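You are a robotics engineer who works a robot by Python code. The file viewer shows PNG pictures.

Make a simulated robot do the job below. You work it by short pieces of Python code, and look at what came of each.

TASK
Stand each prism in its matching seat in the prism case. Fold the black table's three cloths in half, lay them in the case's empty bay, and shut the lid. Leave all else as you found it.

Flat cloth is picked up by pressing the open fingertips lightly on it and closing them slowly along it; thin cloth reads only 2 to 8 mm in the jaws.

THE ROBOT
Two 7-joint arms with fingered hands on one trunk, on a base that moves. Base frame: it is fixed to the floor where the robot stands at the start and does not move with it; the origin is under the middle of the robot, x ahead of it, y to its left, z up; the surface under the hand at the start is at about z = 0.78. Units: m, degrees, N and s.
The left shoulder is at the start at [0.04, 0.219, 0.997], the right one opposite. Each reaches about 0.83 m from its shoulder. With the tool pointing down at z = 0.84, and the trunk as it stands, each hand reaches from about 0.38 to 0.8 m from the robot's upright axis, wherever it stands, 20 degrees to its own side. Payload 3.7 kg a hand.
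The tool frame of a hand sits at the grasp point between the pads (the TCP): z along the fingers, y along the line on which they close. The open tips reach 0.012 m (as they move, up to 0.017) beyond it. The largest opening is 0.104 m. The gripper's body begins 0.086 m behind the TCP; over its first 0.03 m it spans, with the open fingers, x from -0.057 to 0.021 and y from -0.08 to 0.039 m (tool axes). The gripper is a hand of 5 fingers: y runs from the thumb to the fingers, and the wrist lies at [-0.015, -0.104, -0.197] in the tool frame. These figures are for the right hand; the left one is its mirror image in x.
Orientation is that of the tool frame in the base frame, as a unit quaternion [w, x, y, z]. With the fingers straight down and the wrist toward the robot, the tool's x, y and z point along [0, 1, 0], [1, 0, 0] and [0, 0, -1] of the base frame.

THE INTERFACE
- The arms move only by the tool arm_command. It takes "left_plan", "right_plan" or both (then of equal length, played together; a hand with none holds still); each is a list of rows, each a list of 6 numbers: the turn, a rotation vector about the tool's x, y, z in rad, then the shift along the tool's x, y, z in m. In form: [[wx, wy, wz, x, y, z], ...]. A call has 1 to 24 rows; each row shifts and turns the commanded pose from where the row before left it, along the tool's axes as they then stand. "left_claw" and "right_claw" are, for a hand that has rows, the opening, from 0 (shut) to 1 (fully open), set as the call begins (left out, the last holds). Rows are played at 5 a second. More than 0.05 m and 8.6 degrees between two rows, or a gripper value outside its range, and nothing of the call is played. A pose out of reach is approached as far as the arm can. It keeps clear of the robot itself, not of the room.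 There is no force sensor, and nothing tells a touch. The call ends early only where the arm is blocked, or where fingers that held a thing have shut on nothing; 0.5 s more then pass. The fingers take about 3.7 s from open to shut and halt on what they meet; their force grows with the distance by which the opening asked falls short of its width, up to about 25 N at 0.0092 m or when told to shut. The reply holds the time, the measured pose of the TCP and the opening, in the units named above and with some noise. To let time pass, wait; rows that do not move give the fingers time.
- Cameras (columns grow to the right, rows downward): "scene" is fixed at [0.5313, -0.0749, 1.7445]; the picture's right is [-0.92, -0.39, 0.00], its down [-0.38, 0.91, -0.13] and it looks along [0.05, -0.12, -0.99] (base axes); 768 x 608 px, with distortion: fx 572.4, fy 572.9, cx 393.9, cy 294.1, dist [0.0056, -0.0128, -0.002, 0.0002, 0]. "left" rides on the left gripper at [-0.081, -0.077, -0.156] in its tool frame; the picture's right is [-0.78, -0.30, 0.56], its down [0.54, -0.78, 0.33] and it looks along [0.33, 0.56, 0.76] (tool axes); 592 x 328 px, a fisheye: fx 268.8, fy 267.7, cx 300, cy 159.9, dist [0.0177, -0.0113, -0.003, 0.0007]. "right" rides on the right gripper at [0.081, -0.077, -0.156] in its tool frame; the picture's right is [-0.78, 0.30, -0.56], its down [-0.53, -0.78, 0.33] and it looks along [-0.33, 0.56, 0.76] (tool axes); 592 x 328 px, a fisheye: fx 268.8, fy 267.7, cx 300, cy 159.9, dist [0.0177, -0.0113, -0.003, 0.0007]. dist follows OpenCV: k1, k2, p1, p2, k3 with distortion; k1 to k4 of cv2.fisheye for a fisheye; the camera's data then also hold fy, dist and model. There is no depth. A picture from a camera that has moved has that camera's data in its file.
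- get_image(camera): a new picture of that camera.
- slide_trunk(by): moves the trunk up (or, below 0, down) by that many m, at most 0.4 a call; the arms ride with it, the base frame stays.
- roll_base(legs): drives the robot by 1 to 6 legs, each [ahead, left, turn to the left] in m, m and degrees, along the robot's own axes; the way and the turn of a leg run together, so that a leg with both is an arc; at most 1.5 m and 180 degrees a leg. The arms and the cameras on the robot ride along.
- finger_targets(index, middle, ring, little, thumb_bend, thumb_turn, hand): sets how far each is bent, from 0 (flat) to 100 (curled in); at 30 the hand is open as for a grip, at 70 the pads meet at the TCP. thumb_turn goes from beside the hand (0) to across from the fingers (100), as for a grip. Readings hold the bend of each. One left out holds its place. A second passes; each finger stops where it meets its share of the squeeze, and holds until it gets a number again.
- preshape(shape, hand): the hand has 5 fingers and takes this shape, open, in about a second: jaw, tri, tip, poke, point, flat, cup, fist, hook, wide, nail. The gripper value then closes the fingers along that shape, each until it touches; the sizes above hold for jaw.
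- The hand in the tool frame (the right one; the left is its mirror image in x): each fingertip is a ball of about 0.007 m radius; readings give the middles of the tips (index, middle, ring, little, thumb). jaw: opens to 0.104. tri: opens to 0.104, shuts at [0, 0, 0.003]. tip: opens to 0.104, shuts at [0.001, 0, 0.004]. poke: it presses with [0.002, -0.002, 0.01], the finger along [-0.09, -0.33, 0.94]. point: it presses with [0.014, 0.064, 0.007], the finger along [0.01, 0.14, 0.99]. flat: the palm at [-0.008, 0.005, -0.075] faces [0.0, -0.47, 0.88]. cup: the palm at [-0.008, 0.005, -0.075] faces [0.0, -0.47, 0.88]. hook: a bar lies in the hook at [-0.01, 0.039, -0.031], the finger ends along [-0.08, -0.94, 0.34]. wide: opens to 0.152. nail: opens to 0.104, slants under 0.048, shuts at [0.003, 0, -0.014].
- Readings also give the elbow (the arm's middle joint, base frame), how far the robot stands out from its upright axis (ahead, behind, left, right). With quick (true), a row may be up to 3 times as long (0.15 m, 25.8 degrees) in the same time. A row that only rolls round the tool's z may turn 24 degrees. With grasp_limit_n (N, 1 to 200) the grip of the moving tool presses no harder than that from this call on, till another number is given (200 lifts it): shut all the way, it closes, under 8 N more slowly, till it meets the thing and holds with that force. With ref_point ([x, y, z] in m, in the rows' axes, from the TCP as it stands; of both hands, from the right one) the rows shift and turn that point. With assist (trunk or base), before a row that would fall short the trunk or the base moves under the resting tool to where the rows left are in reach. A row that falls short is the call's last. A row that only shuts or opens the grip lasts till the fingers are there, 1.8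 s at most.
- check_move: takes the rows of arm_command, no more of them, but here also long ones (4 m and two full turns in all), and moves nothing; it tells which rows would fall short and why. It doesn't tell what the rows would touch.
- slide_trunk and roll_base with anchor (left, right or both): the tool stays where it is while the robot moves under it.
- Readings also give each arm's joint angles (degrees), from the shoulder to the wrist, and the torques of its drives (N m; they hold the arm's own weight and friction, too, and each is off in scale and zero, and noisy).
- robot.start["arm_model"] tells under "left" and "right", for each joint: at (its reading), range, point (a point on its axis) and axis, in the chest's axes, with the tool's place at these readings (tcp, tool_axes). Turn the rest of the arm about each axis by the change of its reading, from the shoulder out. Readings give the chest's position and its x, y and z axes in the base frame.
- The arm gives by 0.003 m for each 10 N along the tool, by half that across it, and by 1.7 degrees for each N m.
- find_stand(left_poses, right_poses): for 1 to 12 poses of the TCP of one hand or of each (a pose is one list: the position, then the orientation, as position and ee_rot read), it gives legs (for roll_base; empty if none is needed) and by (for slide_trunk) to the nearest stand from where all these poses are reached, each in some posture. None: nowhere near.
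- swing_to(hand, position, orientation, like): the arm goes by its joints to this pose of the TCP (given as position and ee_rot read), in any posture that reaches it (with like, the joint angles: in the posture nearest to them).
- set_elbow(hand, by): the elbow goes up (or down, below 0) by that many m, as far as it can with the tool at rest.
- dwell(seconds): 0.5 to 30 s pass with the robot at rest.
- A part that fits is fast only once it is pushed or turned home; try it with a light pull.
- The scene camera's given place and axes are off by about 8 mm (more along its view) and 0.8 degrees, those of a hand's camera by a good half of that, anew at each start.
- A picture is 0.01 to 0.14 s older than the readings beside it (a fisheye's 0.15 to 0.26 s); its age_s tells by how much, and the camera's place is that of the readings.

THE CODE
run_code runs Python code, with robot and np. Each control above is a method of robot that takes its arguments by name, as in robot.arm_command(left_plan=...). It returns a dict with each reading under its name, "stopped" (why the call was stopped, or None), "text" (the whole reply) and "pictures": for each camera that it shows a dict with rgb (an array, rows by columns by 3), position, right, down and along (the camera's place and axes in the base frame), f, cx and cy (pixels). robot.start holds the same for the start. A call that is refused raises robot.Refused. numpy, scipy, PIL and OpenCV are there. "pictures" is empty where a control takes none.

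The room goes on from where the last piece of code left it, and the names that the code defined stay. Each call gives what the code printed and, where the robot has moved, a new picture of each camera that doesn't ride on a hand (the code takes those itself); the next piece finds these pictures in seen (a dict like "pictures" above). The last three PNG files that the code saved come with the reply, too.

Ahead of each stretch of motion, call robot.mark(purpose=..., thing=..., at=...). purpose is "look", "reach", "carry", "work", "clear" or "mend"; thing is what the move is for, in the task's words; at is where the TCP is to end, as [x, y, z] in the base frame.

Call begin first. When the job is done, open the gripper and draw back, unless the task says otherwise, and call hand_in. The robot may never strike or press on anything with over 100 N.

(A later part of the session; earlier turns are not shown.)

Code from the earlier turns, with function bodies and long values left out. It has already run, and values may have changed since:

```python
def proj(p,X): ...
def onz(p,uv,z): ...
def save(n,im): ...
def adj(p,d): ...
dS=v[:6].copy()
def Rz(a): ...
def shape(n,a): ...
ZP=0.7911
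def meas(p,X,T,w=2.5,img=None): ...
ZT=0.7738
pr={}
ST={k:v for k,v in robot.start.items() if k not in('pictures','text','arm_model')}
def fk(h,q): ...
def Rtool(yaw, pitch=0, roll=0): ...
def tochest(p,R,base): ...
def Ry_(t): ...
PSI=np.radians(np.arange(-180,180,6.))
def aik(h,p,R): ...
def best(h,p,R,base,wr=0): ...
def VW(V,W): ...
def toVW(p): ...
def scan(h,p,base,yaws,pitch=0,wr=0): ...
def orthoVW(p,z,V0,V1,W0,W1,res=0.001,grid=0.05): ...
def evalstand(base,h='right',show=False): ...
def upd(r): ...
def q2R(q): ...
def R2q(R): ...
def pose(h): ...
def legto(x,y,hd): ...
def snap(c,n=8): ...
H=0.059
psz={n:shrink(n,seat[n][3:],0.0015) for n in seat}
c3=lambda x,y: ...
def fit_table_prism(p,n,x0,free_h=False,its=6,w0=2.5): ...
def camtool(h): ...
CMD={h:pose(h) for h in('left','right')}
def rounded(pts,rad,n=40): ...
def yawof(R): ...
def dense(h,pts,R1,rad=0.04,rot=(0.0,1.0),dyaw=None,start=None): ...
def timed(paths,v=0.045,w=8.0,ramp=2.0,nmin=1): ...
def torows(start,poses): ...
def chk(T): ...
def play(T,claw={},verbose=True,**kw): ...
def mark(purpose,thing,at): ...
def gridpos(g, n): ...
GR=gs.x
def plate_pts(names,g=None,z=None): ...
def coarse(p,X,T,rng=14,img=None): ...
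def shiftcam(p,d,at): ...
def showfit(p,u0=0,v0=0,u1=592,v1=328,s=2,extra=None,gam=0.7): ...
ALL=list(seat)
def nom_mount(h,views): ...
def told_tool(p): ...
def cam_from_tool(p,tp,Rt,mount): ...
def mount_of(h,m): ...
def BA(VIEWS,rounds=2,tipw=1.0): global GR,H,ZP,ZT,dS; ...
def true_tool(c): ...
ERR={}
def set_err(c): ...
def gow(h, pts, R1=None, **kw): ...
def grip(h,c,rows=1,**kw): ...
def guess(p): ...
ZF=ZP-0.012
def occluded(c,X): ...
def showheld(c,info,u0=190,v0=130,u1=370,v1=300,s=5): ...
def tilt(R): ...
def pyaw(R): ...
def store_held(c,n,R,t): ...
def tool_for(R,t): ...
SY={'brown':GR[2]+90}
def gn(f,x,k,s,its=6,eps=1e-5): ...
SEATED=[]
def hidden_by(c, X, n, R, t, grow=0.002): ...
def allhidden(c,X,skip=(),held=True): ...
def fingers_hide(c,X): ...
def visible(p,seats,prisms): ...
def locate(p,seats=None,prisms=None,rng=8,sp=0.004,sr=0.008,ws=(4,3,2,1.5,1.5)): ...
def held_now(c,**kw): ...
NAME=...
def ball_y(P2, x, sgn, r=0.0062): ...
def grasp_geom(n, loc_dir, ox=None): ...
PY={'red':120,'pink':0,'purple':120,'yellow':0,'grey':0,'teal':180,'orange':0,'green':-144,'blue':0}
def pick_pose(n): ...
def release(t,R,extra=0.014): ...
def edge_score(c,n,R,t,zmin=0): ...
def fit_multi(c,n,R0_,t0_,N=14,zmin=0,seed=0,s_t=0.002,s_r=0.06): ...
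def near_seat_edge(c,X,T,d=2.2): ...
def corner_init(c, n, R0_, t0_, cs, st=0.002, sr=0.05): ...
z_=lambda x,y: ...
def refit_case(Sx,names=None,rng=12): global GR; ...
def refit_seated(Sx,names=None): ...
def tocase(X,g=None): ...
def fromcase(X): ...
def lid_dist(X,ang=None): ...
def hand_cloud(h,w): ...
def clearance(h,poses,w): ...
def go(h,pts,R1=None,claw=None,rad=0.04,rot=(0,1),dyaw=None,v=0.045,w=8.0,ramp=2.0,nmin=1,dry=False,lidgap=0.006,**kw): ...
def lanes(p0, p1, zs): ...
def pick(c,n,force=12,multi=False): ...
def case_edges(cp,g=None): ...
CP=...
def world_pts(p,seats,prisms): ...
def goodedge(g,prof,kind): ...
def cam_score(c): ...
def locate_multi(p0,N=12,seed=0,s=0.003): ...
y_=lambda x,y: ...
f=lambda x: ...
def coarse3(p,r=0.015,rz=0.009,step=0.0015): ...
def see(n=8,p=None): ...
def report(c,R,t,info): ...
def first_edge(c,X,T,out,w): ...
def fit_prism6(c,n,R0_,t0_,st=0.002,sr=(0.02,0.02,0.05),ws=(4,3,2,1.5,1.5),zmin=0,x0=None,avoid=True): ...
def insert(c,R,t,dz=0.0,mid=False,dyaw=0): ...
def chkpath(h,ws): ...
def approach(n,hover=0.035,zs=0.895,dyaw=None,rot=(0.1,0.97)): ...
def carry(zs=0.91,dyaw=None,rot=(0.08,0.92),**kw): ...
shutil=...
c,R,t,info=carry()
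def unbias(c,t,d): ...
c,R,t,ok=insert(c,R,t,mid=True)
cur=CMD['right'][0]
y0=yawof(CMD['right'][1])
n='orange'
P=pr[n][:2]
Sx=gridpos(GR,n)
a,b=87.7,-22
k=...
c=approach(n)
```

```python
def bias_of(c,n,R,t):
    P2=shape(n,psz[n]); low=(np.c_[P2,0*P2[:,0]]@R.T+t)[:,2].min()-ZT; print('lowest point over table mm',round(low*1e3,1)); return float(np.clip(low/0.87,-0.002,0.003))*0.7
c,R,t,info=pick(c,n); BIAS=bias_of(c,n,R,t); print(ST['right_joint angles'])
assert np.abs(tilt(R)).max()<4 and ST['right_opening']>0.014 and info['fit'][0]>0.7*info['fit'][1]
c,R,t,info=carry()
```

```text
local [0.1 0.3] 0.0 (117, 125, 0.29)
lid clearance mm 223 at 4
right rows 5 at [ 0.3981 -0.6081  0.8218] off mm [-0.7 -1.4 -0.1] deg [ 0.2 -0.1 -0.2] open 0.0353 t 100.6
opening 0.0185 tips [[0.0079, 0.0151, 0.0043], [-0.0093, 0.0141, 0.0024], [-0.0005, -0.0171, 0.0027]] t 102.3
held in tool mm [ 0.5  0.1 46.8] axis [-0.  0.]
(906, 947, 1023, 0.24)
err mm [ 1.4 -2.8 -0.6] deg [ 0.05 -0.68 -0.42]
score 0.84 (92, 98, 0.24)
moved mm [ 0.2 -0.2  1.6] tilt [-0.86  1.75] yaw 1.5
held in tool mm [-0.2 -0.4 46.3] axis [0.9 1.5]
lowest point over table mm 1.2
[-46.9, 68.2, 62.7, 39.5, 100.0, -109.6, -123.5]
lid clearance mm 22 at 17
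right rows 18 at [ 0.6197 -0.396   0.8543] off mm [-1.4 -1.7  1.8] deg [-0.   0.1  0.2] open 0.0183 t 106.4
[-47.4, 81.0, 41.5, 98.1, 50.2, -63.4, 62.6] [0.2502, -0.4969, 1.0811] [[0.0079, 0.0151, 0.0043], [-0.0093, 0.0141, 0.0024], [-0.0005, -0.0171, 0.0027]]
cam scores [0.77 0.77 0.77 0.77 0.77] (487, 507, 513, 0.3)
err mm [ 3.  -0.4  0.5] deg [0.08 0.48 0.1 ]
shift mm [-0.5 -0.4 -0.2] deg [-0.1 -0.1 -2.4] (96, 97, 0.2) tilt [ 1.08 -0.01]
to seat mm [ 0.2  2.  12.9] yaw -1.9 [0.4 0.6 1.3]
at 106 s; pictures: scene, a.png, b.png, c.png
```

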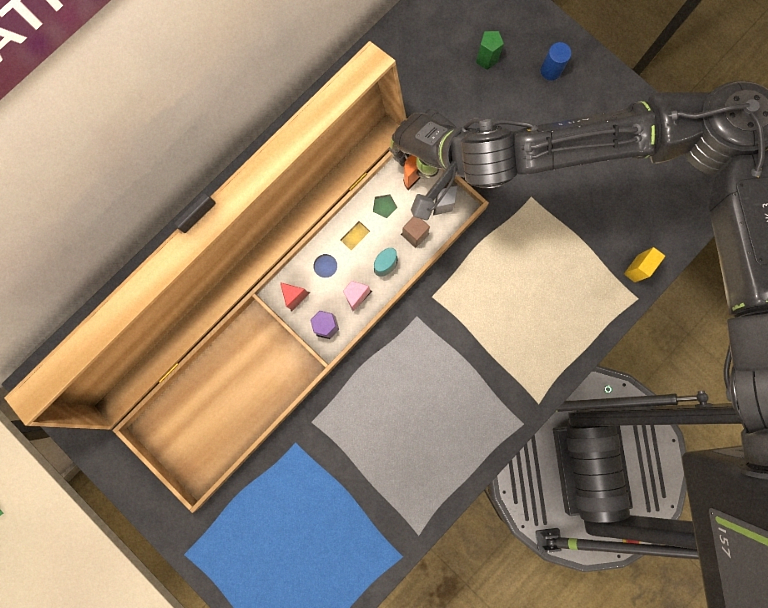

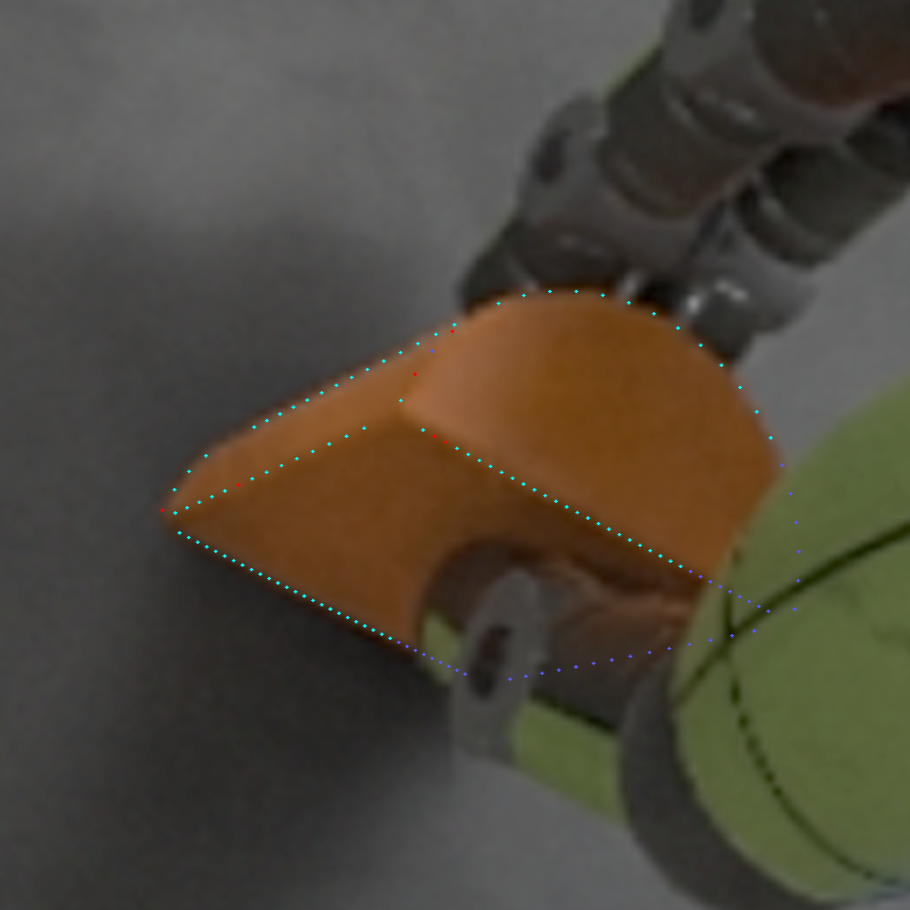

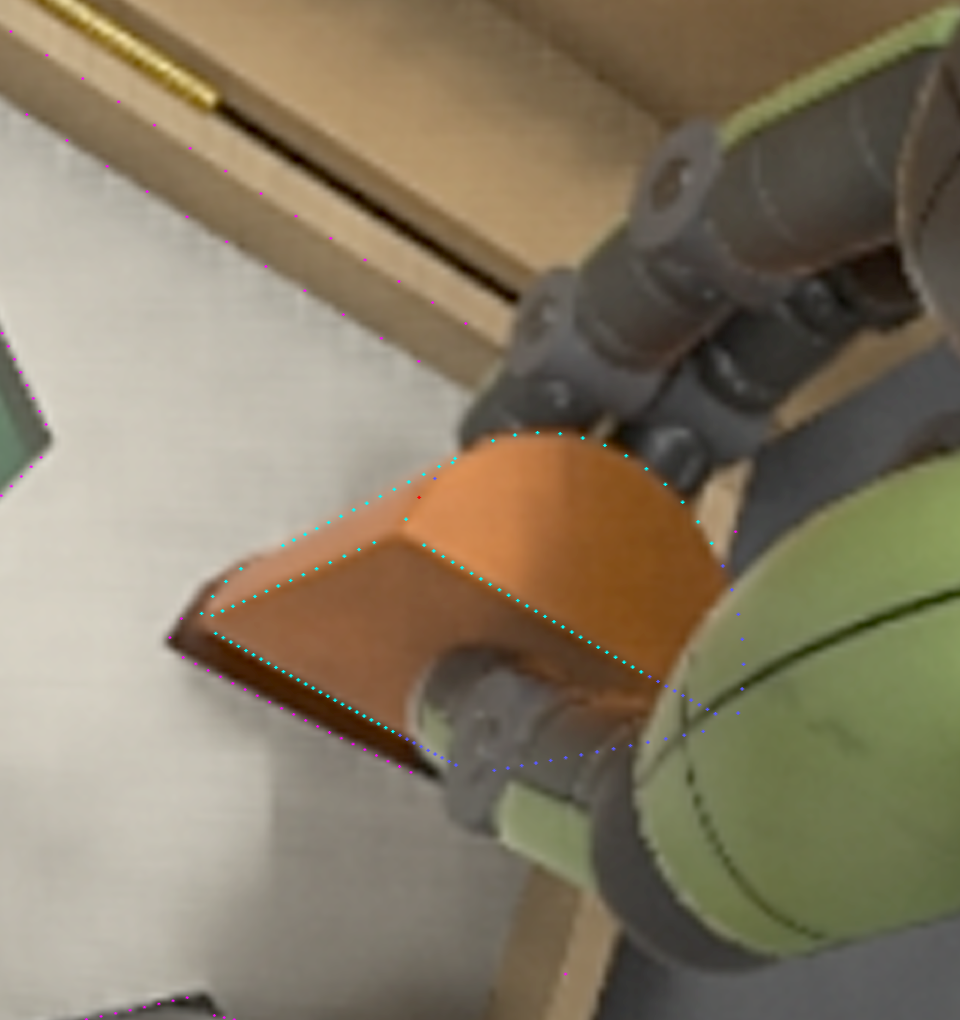

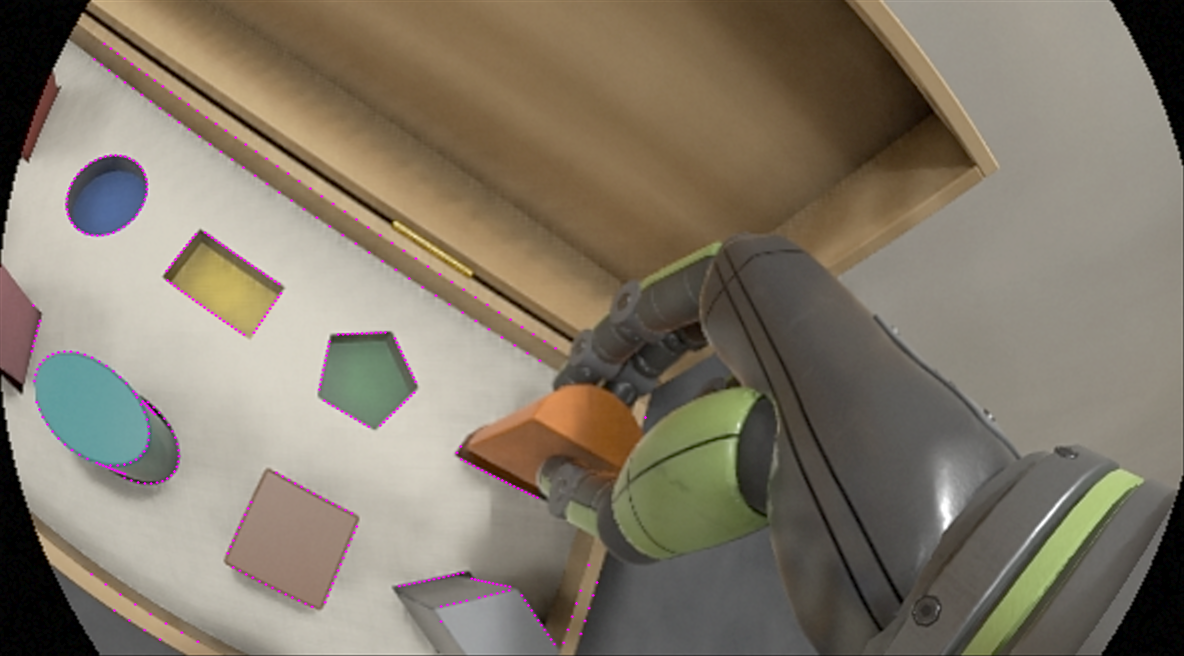

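```python
c,R,t,ok=insert(c,R,unbias(c,t,BIAS),mid=True)
if ok:
    shutil.copy('a.png','b.png')
    release(t,R,0.016); n='green'; c=approach(n)
```

```text
held in tool mm [-1.1 -0.3 47.3] axis [0.9 1.4]
err mm [ 3.  -0.4  0.5] deg [0.08 0.48 0.1 ]
lid clearance mm 19 at 3
right rows 4 at [ 0.6192 -0.397   0.8374] off mm [-0.6 -1.1  2. ] deg [ 0.1 -0.1  0.2] open 0.0183 t 107.8
score 0.75
shift mm [-0.   0.1  0.3] deg [-0.2 -0.2  0.2] (63, 64, 0.23) tilt [-0.44  0.11]
to seat floor mm [0.9 1.1 6.9] yaw 0.2
lid clearance mm 18 at 2
right rows 3 at [ 0.6192 -0.3966  0.8304] off mm [-0.6 -0.7  2. ] deg [0.2 0.  0.2] open 0.0183 t 108.9
score 0.75
shift mm [-0.   0.1  0.4] deg [ 0.2 -0.3  0.5] (62, 63, 0.26) tilt [-0.59 -0.35]
to seat floor mm [ 1.2  1.7 -0.3] yaw 0.6
err mm [ 3.7  0.9 -0.2] deg [0.21 0.23 0.14]
seated
opening 0.0374 tips [[0.0089, 0.0257, 0.0042], [-0.0083, 0.0242, 0.0039], [-0.0002, -0.0273, 0.0028]] t 110.2
lid clearance mm 7 at 0
right rows 10 at [ 0.5792 -0.6585  0.8678] off mm [-0.8 -1.5  0.1] deg [ 0.5 -0.1  0.2] open 0.0536 t 112.7
[-41.9, 69.5, 60.7, 60.3, 61.4, -60.2, 12.4] [0.2101, -0.505, 1.0409]
case moved [0.2 0. ] -0.1 VW [0.2 0.1] 167 0.08
orange off seat [0.4 2.2] 2.1 (55, 56, 0.13)
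cam scores [0.74 0.74 0.74 0.71 0.7 ] (114, 114, 115, 0.2)
err mm [ 2.5 -1.   0.4] deg [ 0.76 -0.17  0.  ]
at 113 s; pictures: scene, b.png, a.png
```

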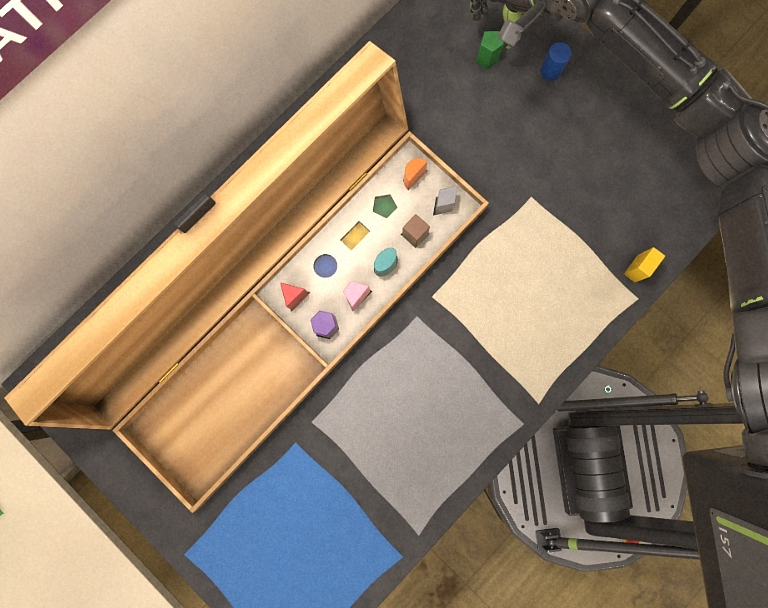

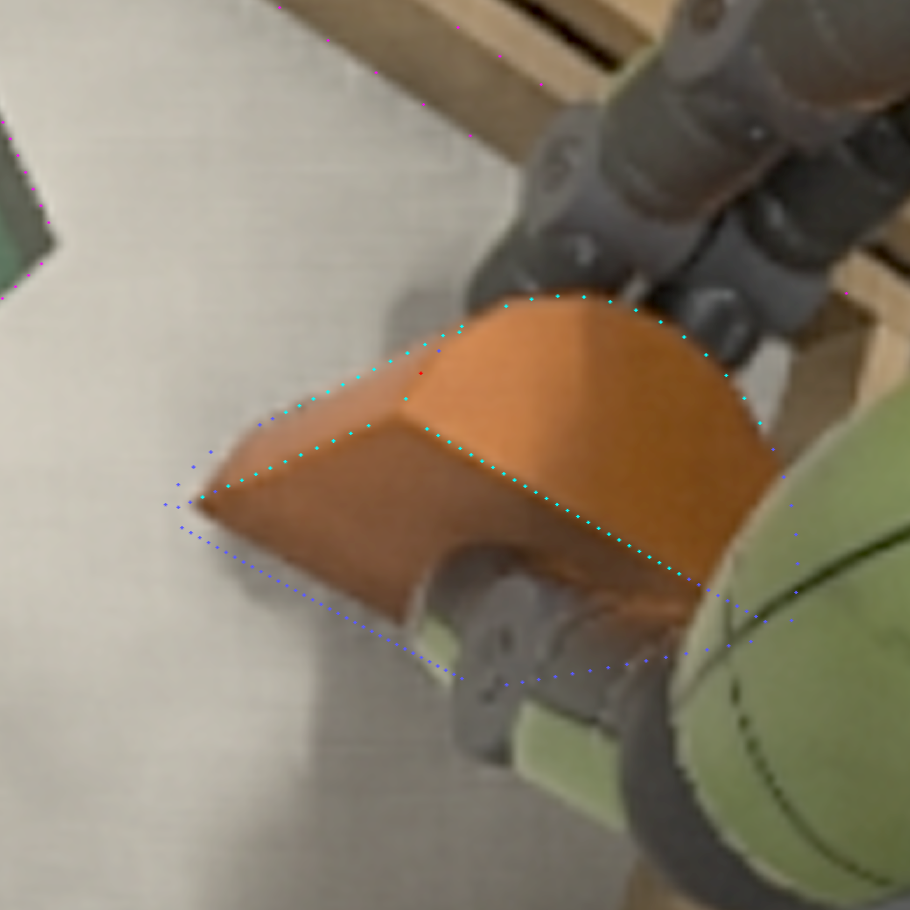

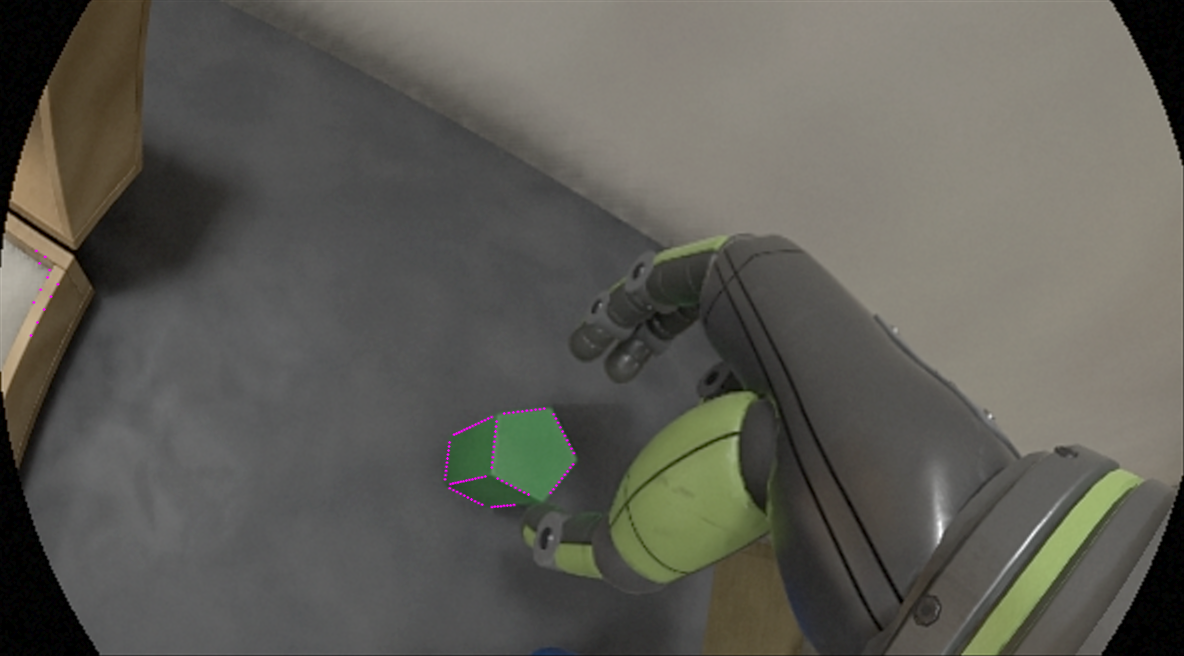

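```python
def refit_case(Sx,names=None,rng=0,ws=(2,1.5,1.2)):
    global GR
    names=[n for n in ALL if n not in SEATED] if names is None else names; g=GR.copy()
    def pts_(g):
        X,T=case_edges(CP,g)
        if names: a,b=plate_pts(names,g); X=np.vstack([X,a]);T=np.vstack([T,b])
        return X,T
    if rng: d,at=coarse(Sx,*pts_(g),rng); A=onz(Sx,[at,at+d],ZP); g[:2]+=(A[1]-A[0])[:2]
    for w in ws:
        X,T=pts_(g); m,nr,gg,prof=meas(Sx,X,T,w); ok=gg>8
        f=lambda x:((proj(Sx,pts_(np.r_[x,g[3:]])[0][ok])-m[ok])*nr[ok]).sum(1)
        x,_=gn(f,g[:3],ok.sum(),w/4); g[:3]=x
    print('case moved',np.round((g-GR)[:2]*1e3,1),round((g-GR)[2],2),ok.sum(),np.median(np.abs(f(x))).round(2))
    for n in SEATED: pr[n]=np.r_[g[:2]+(Rz(g[2]-GR[2])@np.r_[pr[n][:2]-GR[:2],0])[:2],pr[n][2]+g[2]-GR[2]]
    GR=g
    for n in PY: SY[n]=GR[2]
Sx=adj(snap('scene',10),dS); refit_case(Sx); print(GR); refit_seated(Sx)
c,R,t,info=pick(c,n); BIAS=bias_of(c,n,R,t)
assert np.abs(tilt(R)).max()<4 and ST['right_opening']>0.02 and info['fit'][0]>0.7*info['fit'][1]
c,R,t,info=carry()
```

```text
case moved [-0.2 -0. ] 0.07 709 0.07
[  0.6637  -0.101  -22.023    0.0724   0.0012]
brown off seat [ 0.  -0.7] 90.8 (85, 85, 0.05)
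red off seat [ 0.2 -0.5] -1.2 (90, 90, 0.1)
pink off seat [0.8 1.2] 5.4 (71, 84, 0.28)
purple off seat [ 0.5 -1.7] -0.2 (65, 65, 0.18)
grey off seat [-0.9  0.2] -0.1 (57, 60, 0.36)
teal off seat [0.  0.6] 1.6 (45, 45, 0.14)
orange off seat [0.2 2.2] 2.2 (55, 56, 0.13)
local [-0.1  0. ] -0.5 (141, 143, 0.19)
lid clearance mm 117 at 0
right rows 5 at [ 0.5768 -0.6572  0.8197] off mm [-0.6 -1.3 -0.1] deg [ 0.2 -0.1  0.3] open 0.0468 t 114.0
opening 0.0269 tips [[0.0086, 0.0206, 0.0039], [-0.0095, 0.0186, 0.0042], [0.0, -0.0239, 0.003]] t 115.7
held in tool mm [ 0.5 -0.2 46.8] axis [0. 0.]
numpy/_core/_methods.py:222: RuntimeWarning: Degrees of freedom <= 0 for slice
  ret = _var(a, axis=axis, dtype=dtype, out=out, ddof=ddof,
numpy/_core/_methods.py:180: RuntimeWarning: invalid value encountered in divide
  arrmean = um.true_divide(arrmean, div, out=arrmean,
numpy/_core/_methods.py:214: RuntimeWarning: invalid value encountered in scalar divide
  ret = ret.dtype.type(ret / rcount)
(0, 0, 0, nan)
err mm [ 2.5 -1.   0.4] deg [ 0.76 -0.17  0.  ]
score 0.89 (121, 122, 0.2)
moved mm [-0.2  0.5  1.8] tilt [0.06 0.18] yaw 0.3
held in tool mm [ 0.8 -0.6 45. ] axis [ 0.2 -0. ]
lowest point over table mm 1.7
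lid clearance mm 18 at 12
right rows 13 at [ 0.6464 -0.3306  0.8526] off mm [-0.7 -1.1  2.4] deg [ 0.3 -0.2  0.2] open 0.0256 t 119.4
[-49.5, 98.4, 31.9, 95.7, 55.3, -58.1, 77.7] [0.3121, -0.4609, 1.1431] [[0.0086, 0.0206, 0.0039], [-0.0095, 0.0186, 0.0042], [-0.0001, -0.0229, 0.0029]]
cam scores [0.75 0.75 0.75 0.75 0.75] (521, 544, 582, 0.29)
err mm [3.4 2.4 0.2] deg [0.5  0.33 0.1 ]
shift mm [-0.  -0.3 -0.7] deg [ 0.1 -0.1 -0.7] (119, 120, 0.29) tilt [0.42 0.19]
to seat mm [ 0.6  2.9 11.1] yaw -0.6 [0.2 0.4 0.8]
at 119 s; pictures: scene, a.png, b.png, c.png
```

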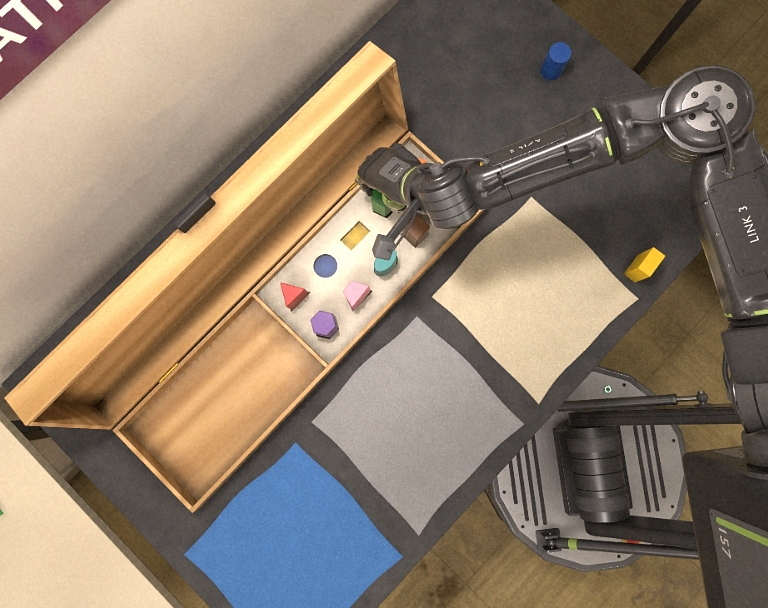

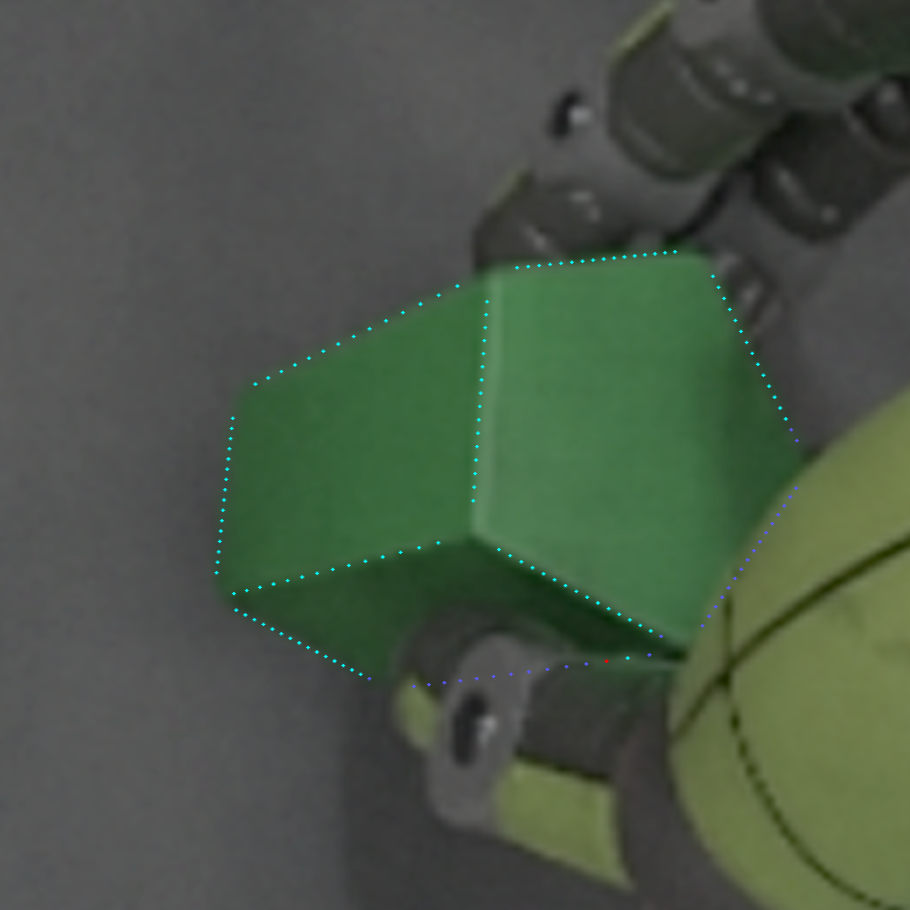

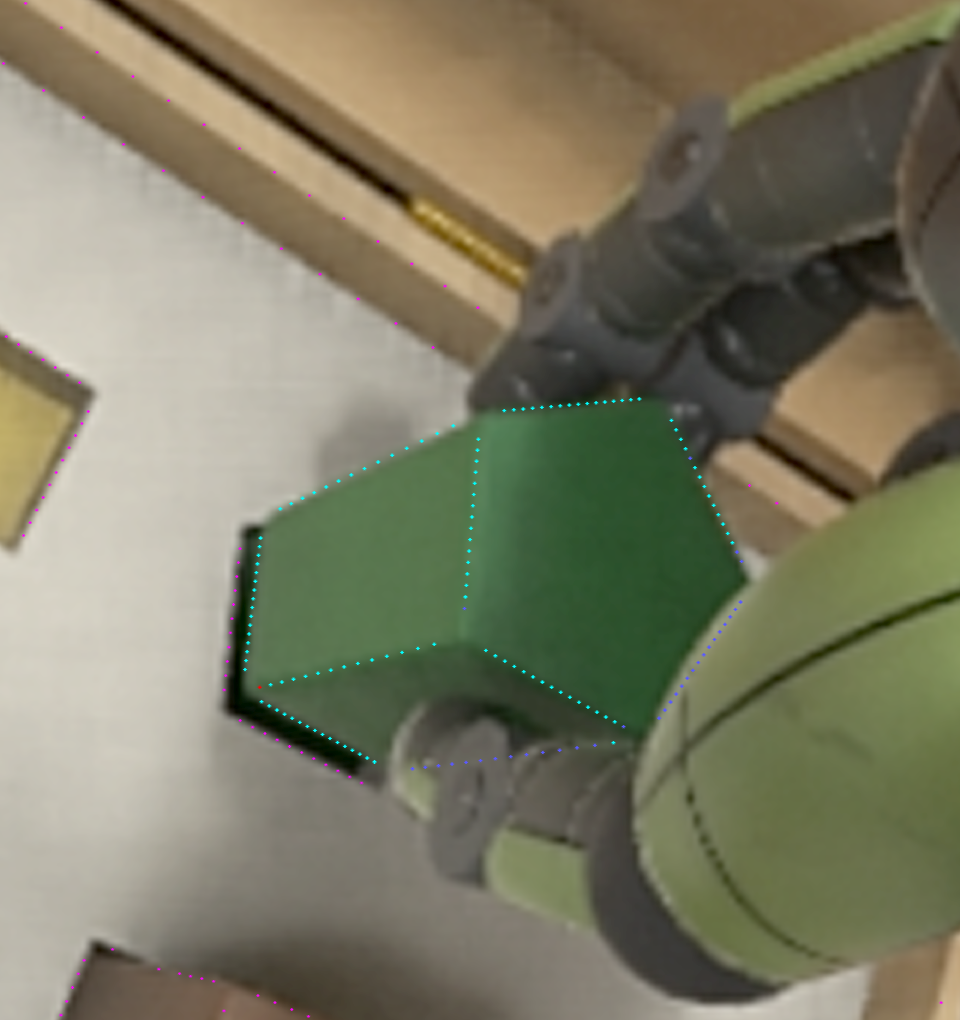

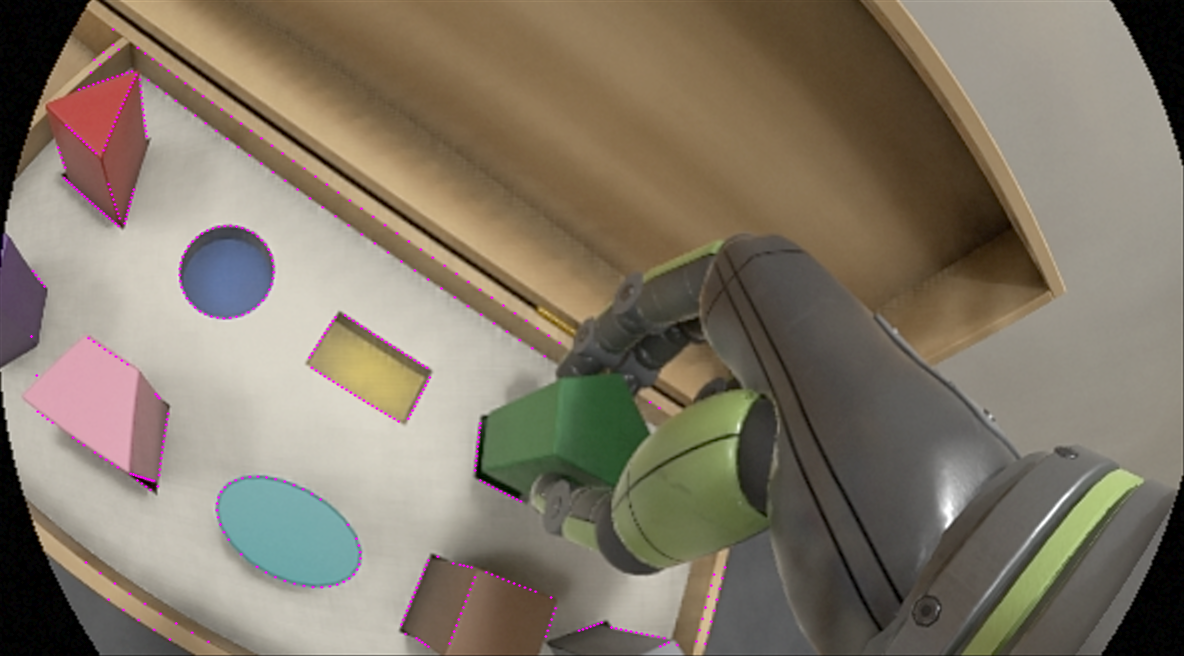

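```python
def approach(n,hover=0.035,zs=0.895,dyaw=None,rot=(0.1,0.97),extra=0.022):
    tp,Rt,w=pick_pose(n); hp=np.r_[tp[:2],ZT+H+hover]; p0=CMD['right'][0].copy()
    mark('reach',NAME[n],hp); L=lanes(p0,hp,zs)
    go('right',L,Rt,claw=(w+extra)/0.104,rad=[0.035,0.08,0.035] if len(L)>3 else 0.035,rot=rot,dyaw=dyaw); ERR['right']=(np.zeros(3),np.eye(3))
    print(ST['right_joint angles'],ST['right_elbow'])
    Sx=adj(snap('scene',8),dS); refit_case(Sx); refit_seated(Sx,SEATED[-1:])
    c=see(); save('a.png',showfit(c)); return c
c,R,t,ok=insert(c,R,t,mid=True)
if ok:
    shutil.copy('a.png','b.png')
    release(t,R,0.012); n='blue'; PY['blue']=-22-pr['blue'][2]; c=approach(n,extra=0.011)
```

```text
held in tool mm [ 0.6 -0.4 45.7] axis [ 0.1 -0.1]
err mm [3.4 2.4 0.2] deg [0.5  0.33 0.1 ]
lid clearance mm 16 at 3
right rows 4 at [ 0.6454 -0.3331  0.8367] off mm [-0.8 -0.6  2.5] deg [ 0.4  0.  -0.1] open 0.0256 t 120.5
score 0.75
shift mm [ 0.6 -1.1 -1.4] deg [-1.1 -0.7  0.4] (86, 87, 0.22) tilt [-0.7   1.09]
to seat floor mm [ 0.9 -3.   9. ] yaw 0.3
lid clearance mm 15 at 2
right rows 3 at [ 0.6454 -0.3335  0.8301] off mm [-0.8 -1.   2.9] deg [ 0.3 -0.  -0.1] open 0.0256 t 121.4
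score 0.75
shift mm [ 0.5 -0.9 -1.1] deg [-1.  -0.6  0.5] (84, 85, 0.24) tilt [-0.55  1.03]
to seat floor mm [ 1.5 -2.7  2. ] yaw 0.4
err mm [4.  1.4 3.2] deg [ 0.46  0.37 -0.05]
seated
opening 0.0393 tips [[0.0094, 0.0273, 0.0037], [-0.0088, 0.0272, 0.0045], [-0.0013, -0.0285, 0.0028]] t 122.7
lid clearance mm 9 at 0
right rows 13 at [ 0.4629 -0.6796  0.8672] off mm [-0.7 -0.9 -0.5] deg [ 0.4  0.  -0.2] open 0.0456 t 126.4
[-43.1, 50.3, 82.2, 75.4, 58.8, -72.7, -8.4] [0.1261, -0.4971, 0.981]
case moved [-0. -0.] -0.0 654 0.07
green off seat [ 0.  -1.3] 1.9 (79, 79, 0.15)
cam scores [0.81 0.81 0.81 0.77 0.61] (107, 108, 109, 0.29)
err mm [ 0.9 -2.  -2.2] deg [ 0.64 -0.31 -0.02]
at 126 s; pictures: scene, b.png, a.png
```

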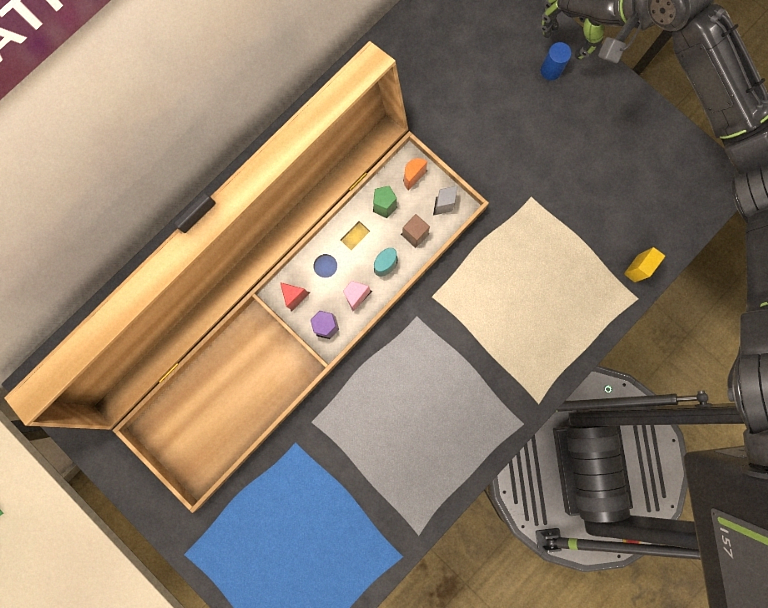

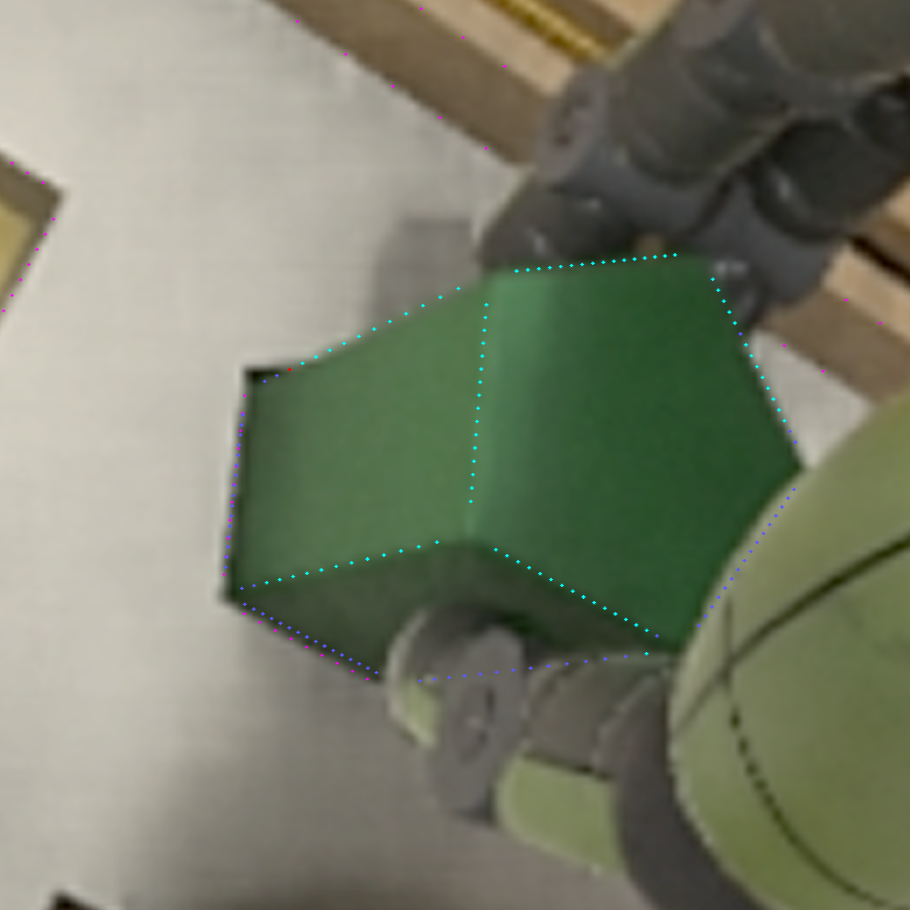

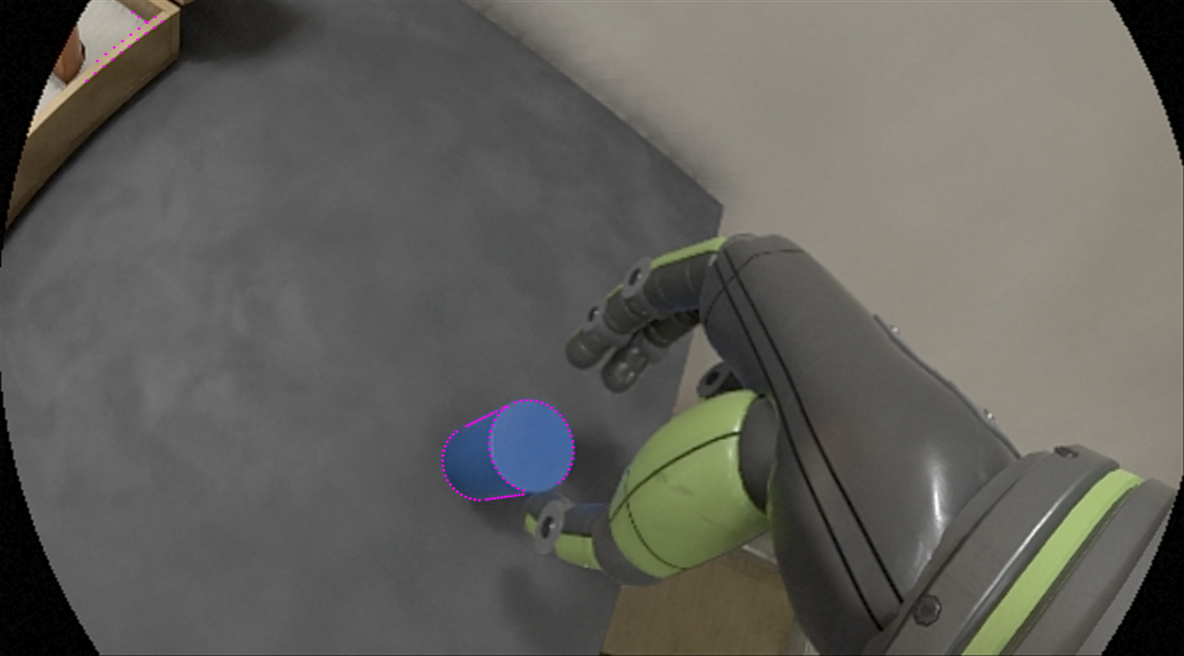

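```python
base=(*ST['chest position'][:2],ST['robot x, y, heading'][2],ST['chest position'][2])
Q,mg,el=aik('right',*tochest(np.r_[gridpos(GR,'blue'),.828],Rtool(-22),base))
for k in np.where(mg[1,0]>-12)[0]: print(int(np.degrees(PSI[k])),int(mg[1,0,k]),np.round(Q[1,0,k]))
print(mg[0,0].max())
Q,mg,el=aik('right',*tochest(np.array(ST['right_position']),Rtool(-22),base))
for k in np.where(mg[0,0]>0)[0][::2]: print(int(np.degrees(PSI[k])),int(mg[0,0,k]),np.round(Q[0,0,k]),el[k]+[0,0,base[3]])
cur=CMD['right'][0]; P=pr['blue'][:2]; Sx=gridpos(GR,'blue')
print(chkpath('right',[(np.r_[P,.82],-22),(np.r_[P,.91],-22),(np.r_[Sx,.91],-22),(np.r_[Sx,.822],-22)]))
```

```text
-174 -9 [-60. 156.  -6.  80.  96. -20. 101.]
-168 -5 [-60. 152.  -2.  80.  91. -24. 102.]
-162 -1 [-60. 149.   3.  80.  87. -28. 102.]
-156 1 [-61. 145.   8.  80.  83. -32. 101.]
-150 4 [-61. 141.  13.  80.  79. -36. 100.]
-144 3 [-63. 138.  19.  80.  76. -40.  99.]
-138 1 [-65. 134.  25.  80.  72. -44.  97.]
-132 -1 [-67. 131.  31.  80.  69. -47.  95.]
-126 -4 [-71. 128.  39.  80.  66. -51.  93.]
-119 -8 [-75. 125.  47.  80.  63. -55.  91.]
46.99849869769771
-72 2 [-64.  52.  80.  75.  73. -59.  -2.] [-0.1188 -0.4821  1.0381]
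-59 13 [-53.  51.  81.  75.  65. -67.  -5.] [-0.1044 -0.4783  1.0058]
-48 24 [-42.  50.  82.  75.  57. -73.  -9.] [-0.0835 -0.4749  0.9772]
-36 35 [-31.  49.  83.  75.  49. -79. -14.] [-0.0571 -0.4719  0.9535]
-24 30 [-20.  48.  85.  75.  41. -85. -19.] [-0.0263 -0.4694  0.9358]
-12 25 [-10.  48.  87.  75.  32. -89. -25.] [ 0.0076 -0.4677  0.9248]
0 22 [  1.  48.  89.  75.  22. -93. -32.] [ 0.043  -0.4667  0.9211]
12 19 [ 11.  48.  91.  75.  13. -95. -39.] [ 0.0784 -0.4666  0.9248]
24 18 [ 22.  48.  93.  75.   3. -96. -47.] [ 0.1123 -0.4673  0.9358]
36 19 [ 32.  48.  94.  75.  -7. -96. -54.] [ 0.1432 -0.4687  0.9535]
48 20 [ 43.  49.  96.  75. -17. -94. -62.] [ 0.1697 -0.4709  0.9772]
59 23 [ 54.  50.  98.  75. -27. -91. -69.] [ 0.1906 -0.4737  1.0058]
72 27 [ 65.  51.  99.  75. -36. -87. -75.] [ 0.2052 -0.477   1.0381]
84 32 [ 76.  52. 100.  75. -45. -82. -81.] [ 0.2126 -0.4807  1.0728]
96 38 [ 87.  53. 101.  75. -53. -76. -86.] [ 0.2127 -0.4846  1.1082]
108 44 [ 99.  55. 101.  75. -61. -70. -91.] [ 0.2054 -0.4885  1.1428]
119 46 [111.  56. 100.  75. -69. -63. -94.] [ 0.1909 -0.4923  1.1751]
132 46 [124.  57. 100.  75. -77. -56. -97.] [ 0.17   -0.4958  1.2038]
144 33 [137.  58.  98.  75. -86. -48. -98.] [ 0.1436 -0.4988  1.2274]
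156 19 [150.  59.  97.  75. -95. -41. -98.] [ 0.1128 -0.5012  1.2451]
168 5 [ 164.   60.   94.   75. -106.  -33.  -96.] [ 0.079  -0.5029  1.2561]
(7, 'every row is in reach')
at 126 s; pictures: scene
```

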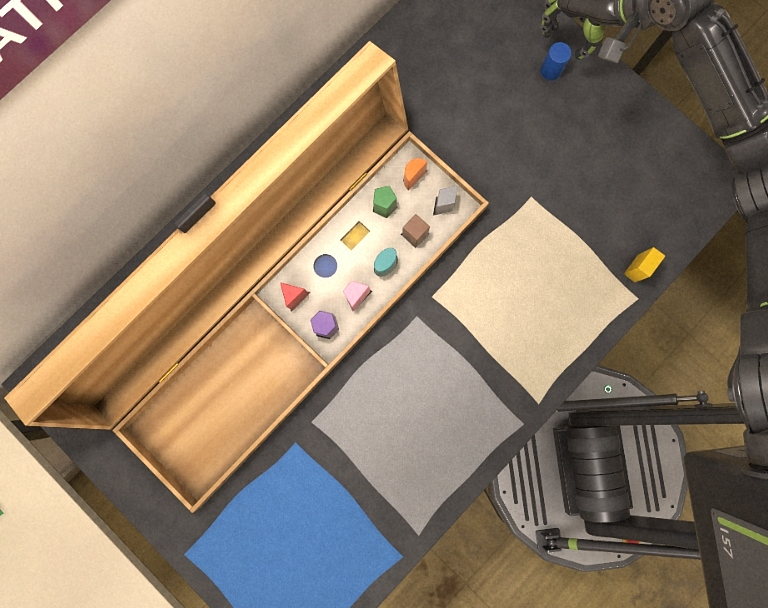

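```python
mark('reach',NAME[n],CMD['right'][0])
r=upd(robot.set_elbow(hand='right',by=-0.045)); print(ST['right_joint angles'],ST['right_elbow'],ST['right_position'])
c=see()
c,R,t,info=pick(c,n); print(ST['right_joint angles'],ST['right_elbow'])
assert np.abs(tilt(R)).max()<4 and ST['right_opening']>0.02 and info['fit'][0]>0.7*info['fit'][1]
SY['blue']=pyaw(R)
c,R,t,info=carry()
```

```text
[-23.0, 48.9, 85.1, 75.5, 43.4, -83.8, -17.4] [0.1701, -0.4681, 0.9398] [0.4635, -0.6794, 0.8675]
cam scores [0.82 0.82 0.73 0.73 0.59] (108, 108, 110, 0.27)
err mm [ 1.2 -1.8 -2.4] deg [ 0.78 -0.36  0.  ]
local [-0.  0.] 0.0 (85, 86, 0.3)
lid clearance mm 220 at 0
right rows 5 at [ 0.4617 -0.6775  0.8222] off mm [-0.7 -0.7 -0.4] deg [ 0.7 -0.2 -0. ] open 0.0485 t 128.8
opening 0.0277 tips [[0.0087, 0.0216, 0.0045], [-0.0091, 0.0215, 0.0046], [-0.0006, -0.0259, 0.0031]] t 130.3
held in tool mm [ 0.5  0.2 46.8] axis [0. 0.]
(0, 0, 0, nan)
err mm [ 1.2 -1.8 -2.4] deg [ 0.78 -0.36  0.  ]
score 0.86 (69, 70, 0.22)
moved mm [-0.5  0.4 -0.1] tilt [-0.36 -0.06] yaw -0.0
held in tool mm [ 0.7 -0.3 46.8] axis [-0.2 -0.3]
[-21.8, 44.9, 81.7, 74.3, 42.4, -78.3, -19.2] [0.1621, -0.456, 0.922]
lid clearance mm 18 at 16
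right rows 17 at [ 0.7012 -0.195   0.858 ] off mm [-1.6 -0.9  3.1] deg [ 0.5 -0.1  0.2] open 0.0277 t 134.9
[41.3, 42.7, -17.4, 82.3, 17.6, -91.9, 50.3] [0.3671, -0.3169, 0.953] [[0.0093, 0.0199, 0.0043], [-0.0091, 0.0194, 0.004], [-0.0006, -0.0259, 0.0031]]
cam scores [0.72 0.72 0.72 0.72 0.5 ] (405, 432, 455, 0.32)
err mm [ 1.1 -4.6 -1.4] deg [ 0.14  0.71 -0.43]
shift mm [-0.5  0.1  0.2] deg [-0.7 -0.2  0. ] (60, 65, 0.34) tilt [0.85 1.36]
to seat mm [-1.3 -3.7 13.2] yaw -0.4 [0.3 0.6 1. ]
at 135 s; pictures: scene, a.png, b.png, c.png
```

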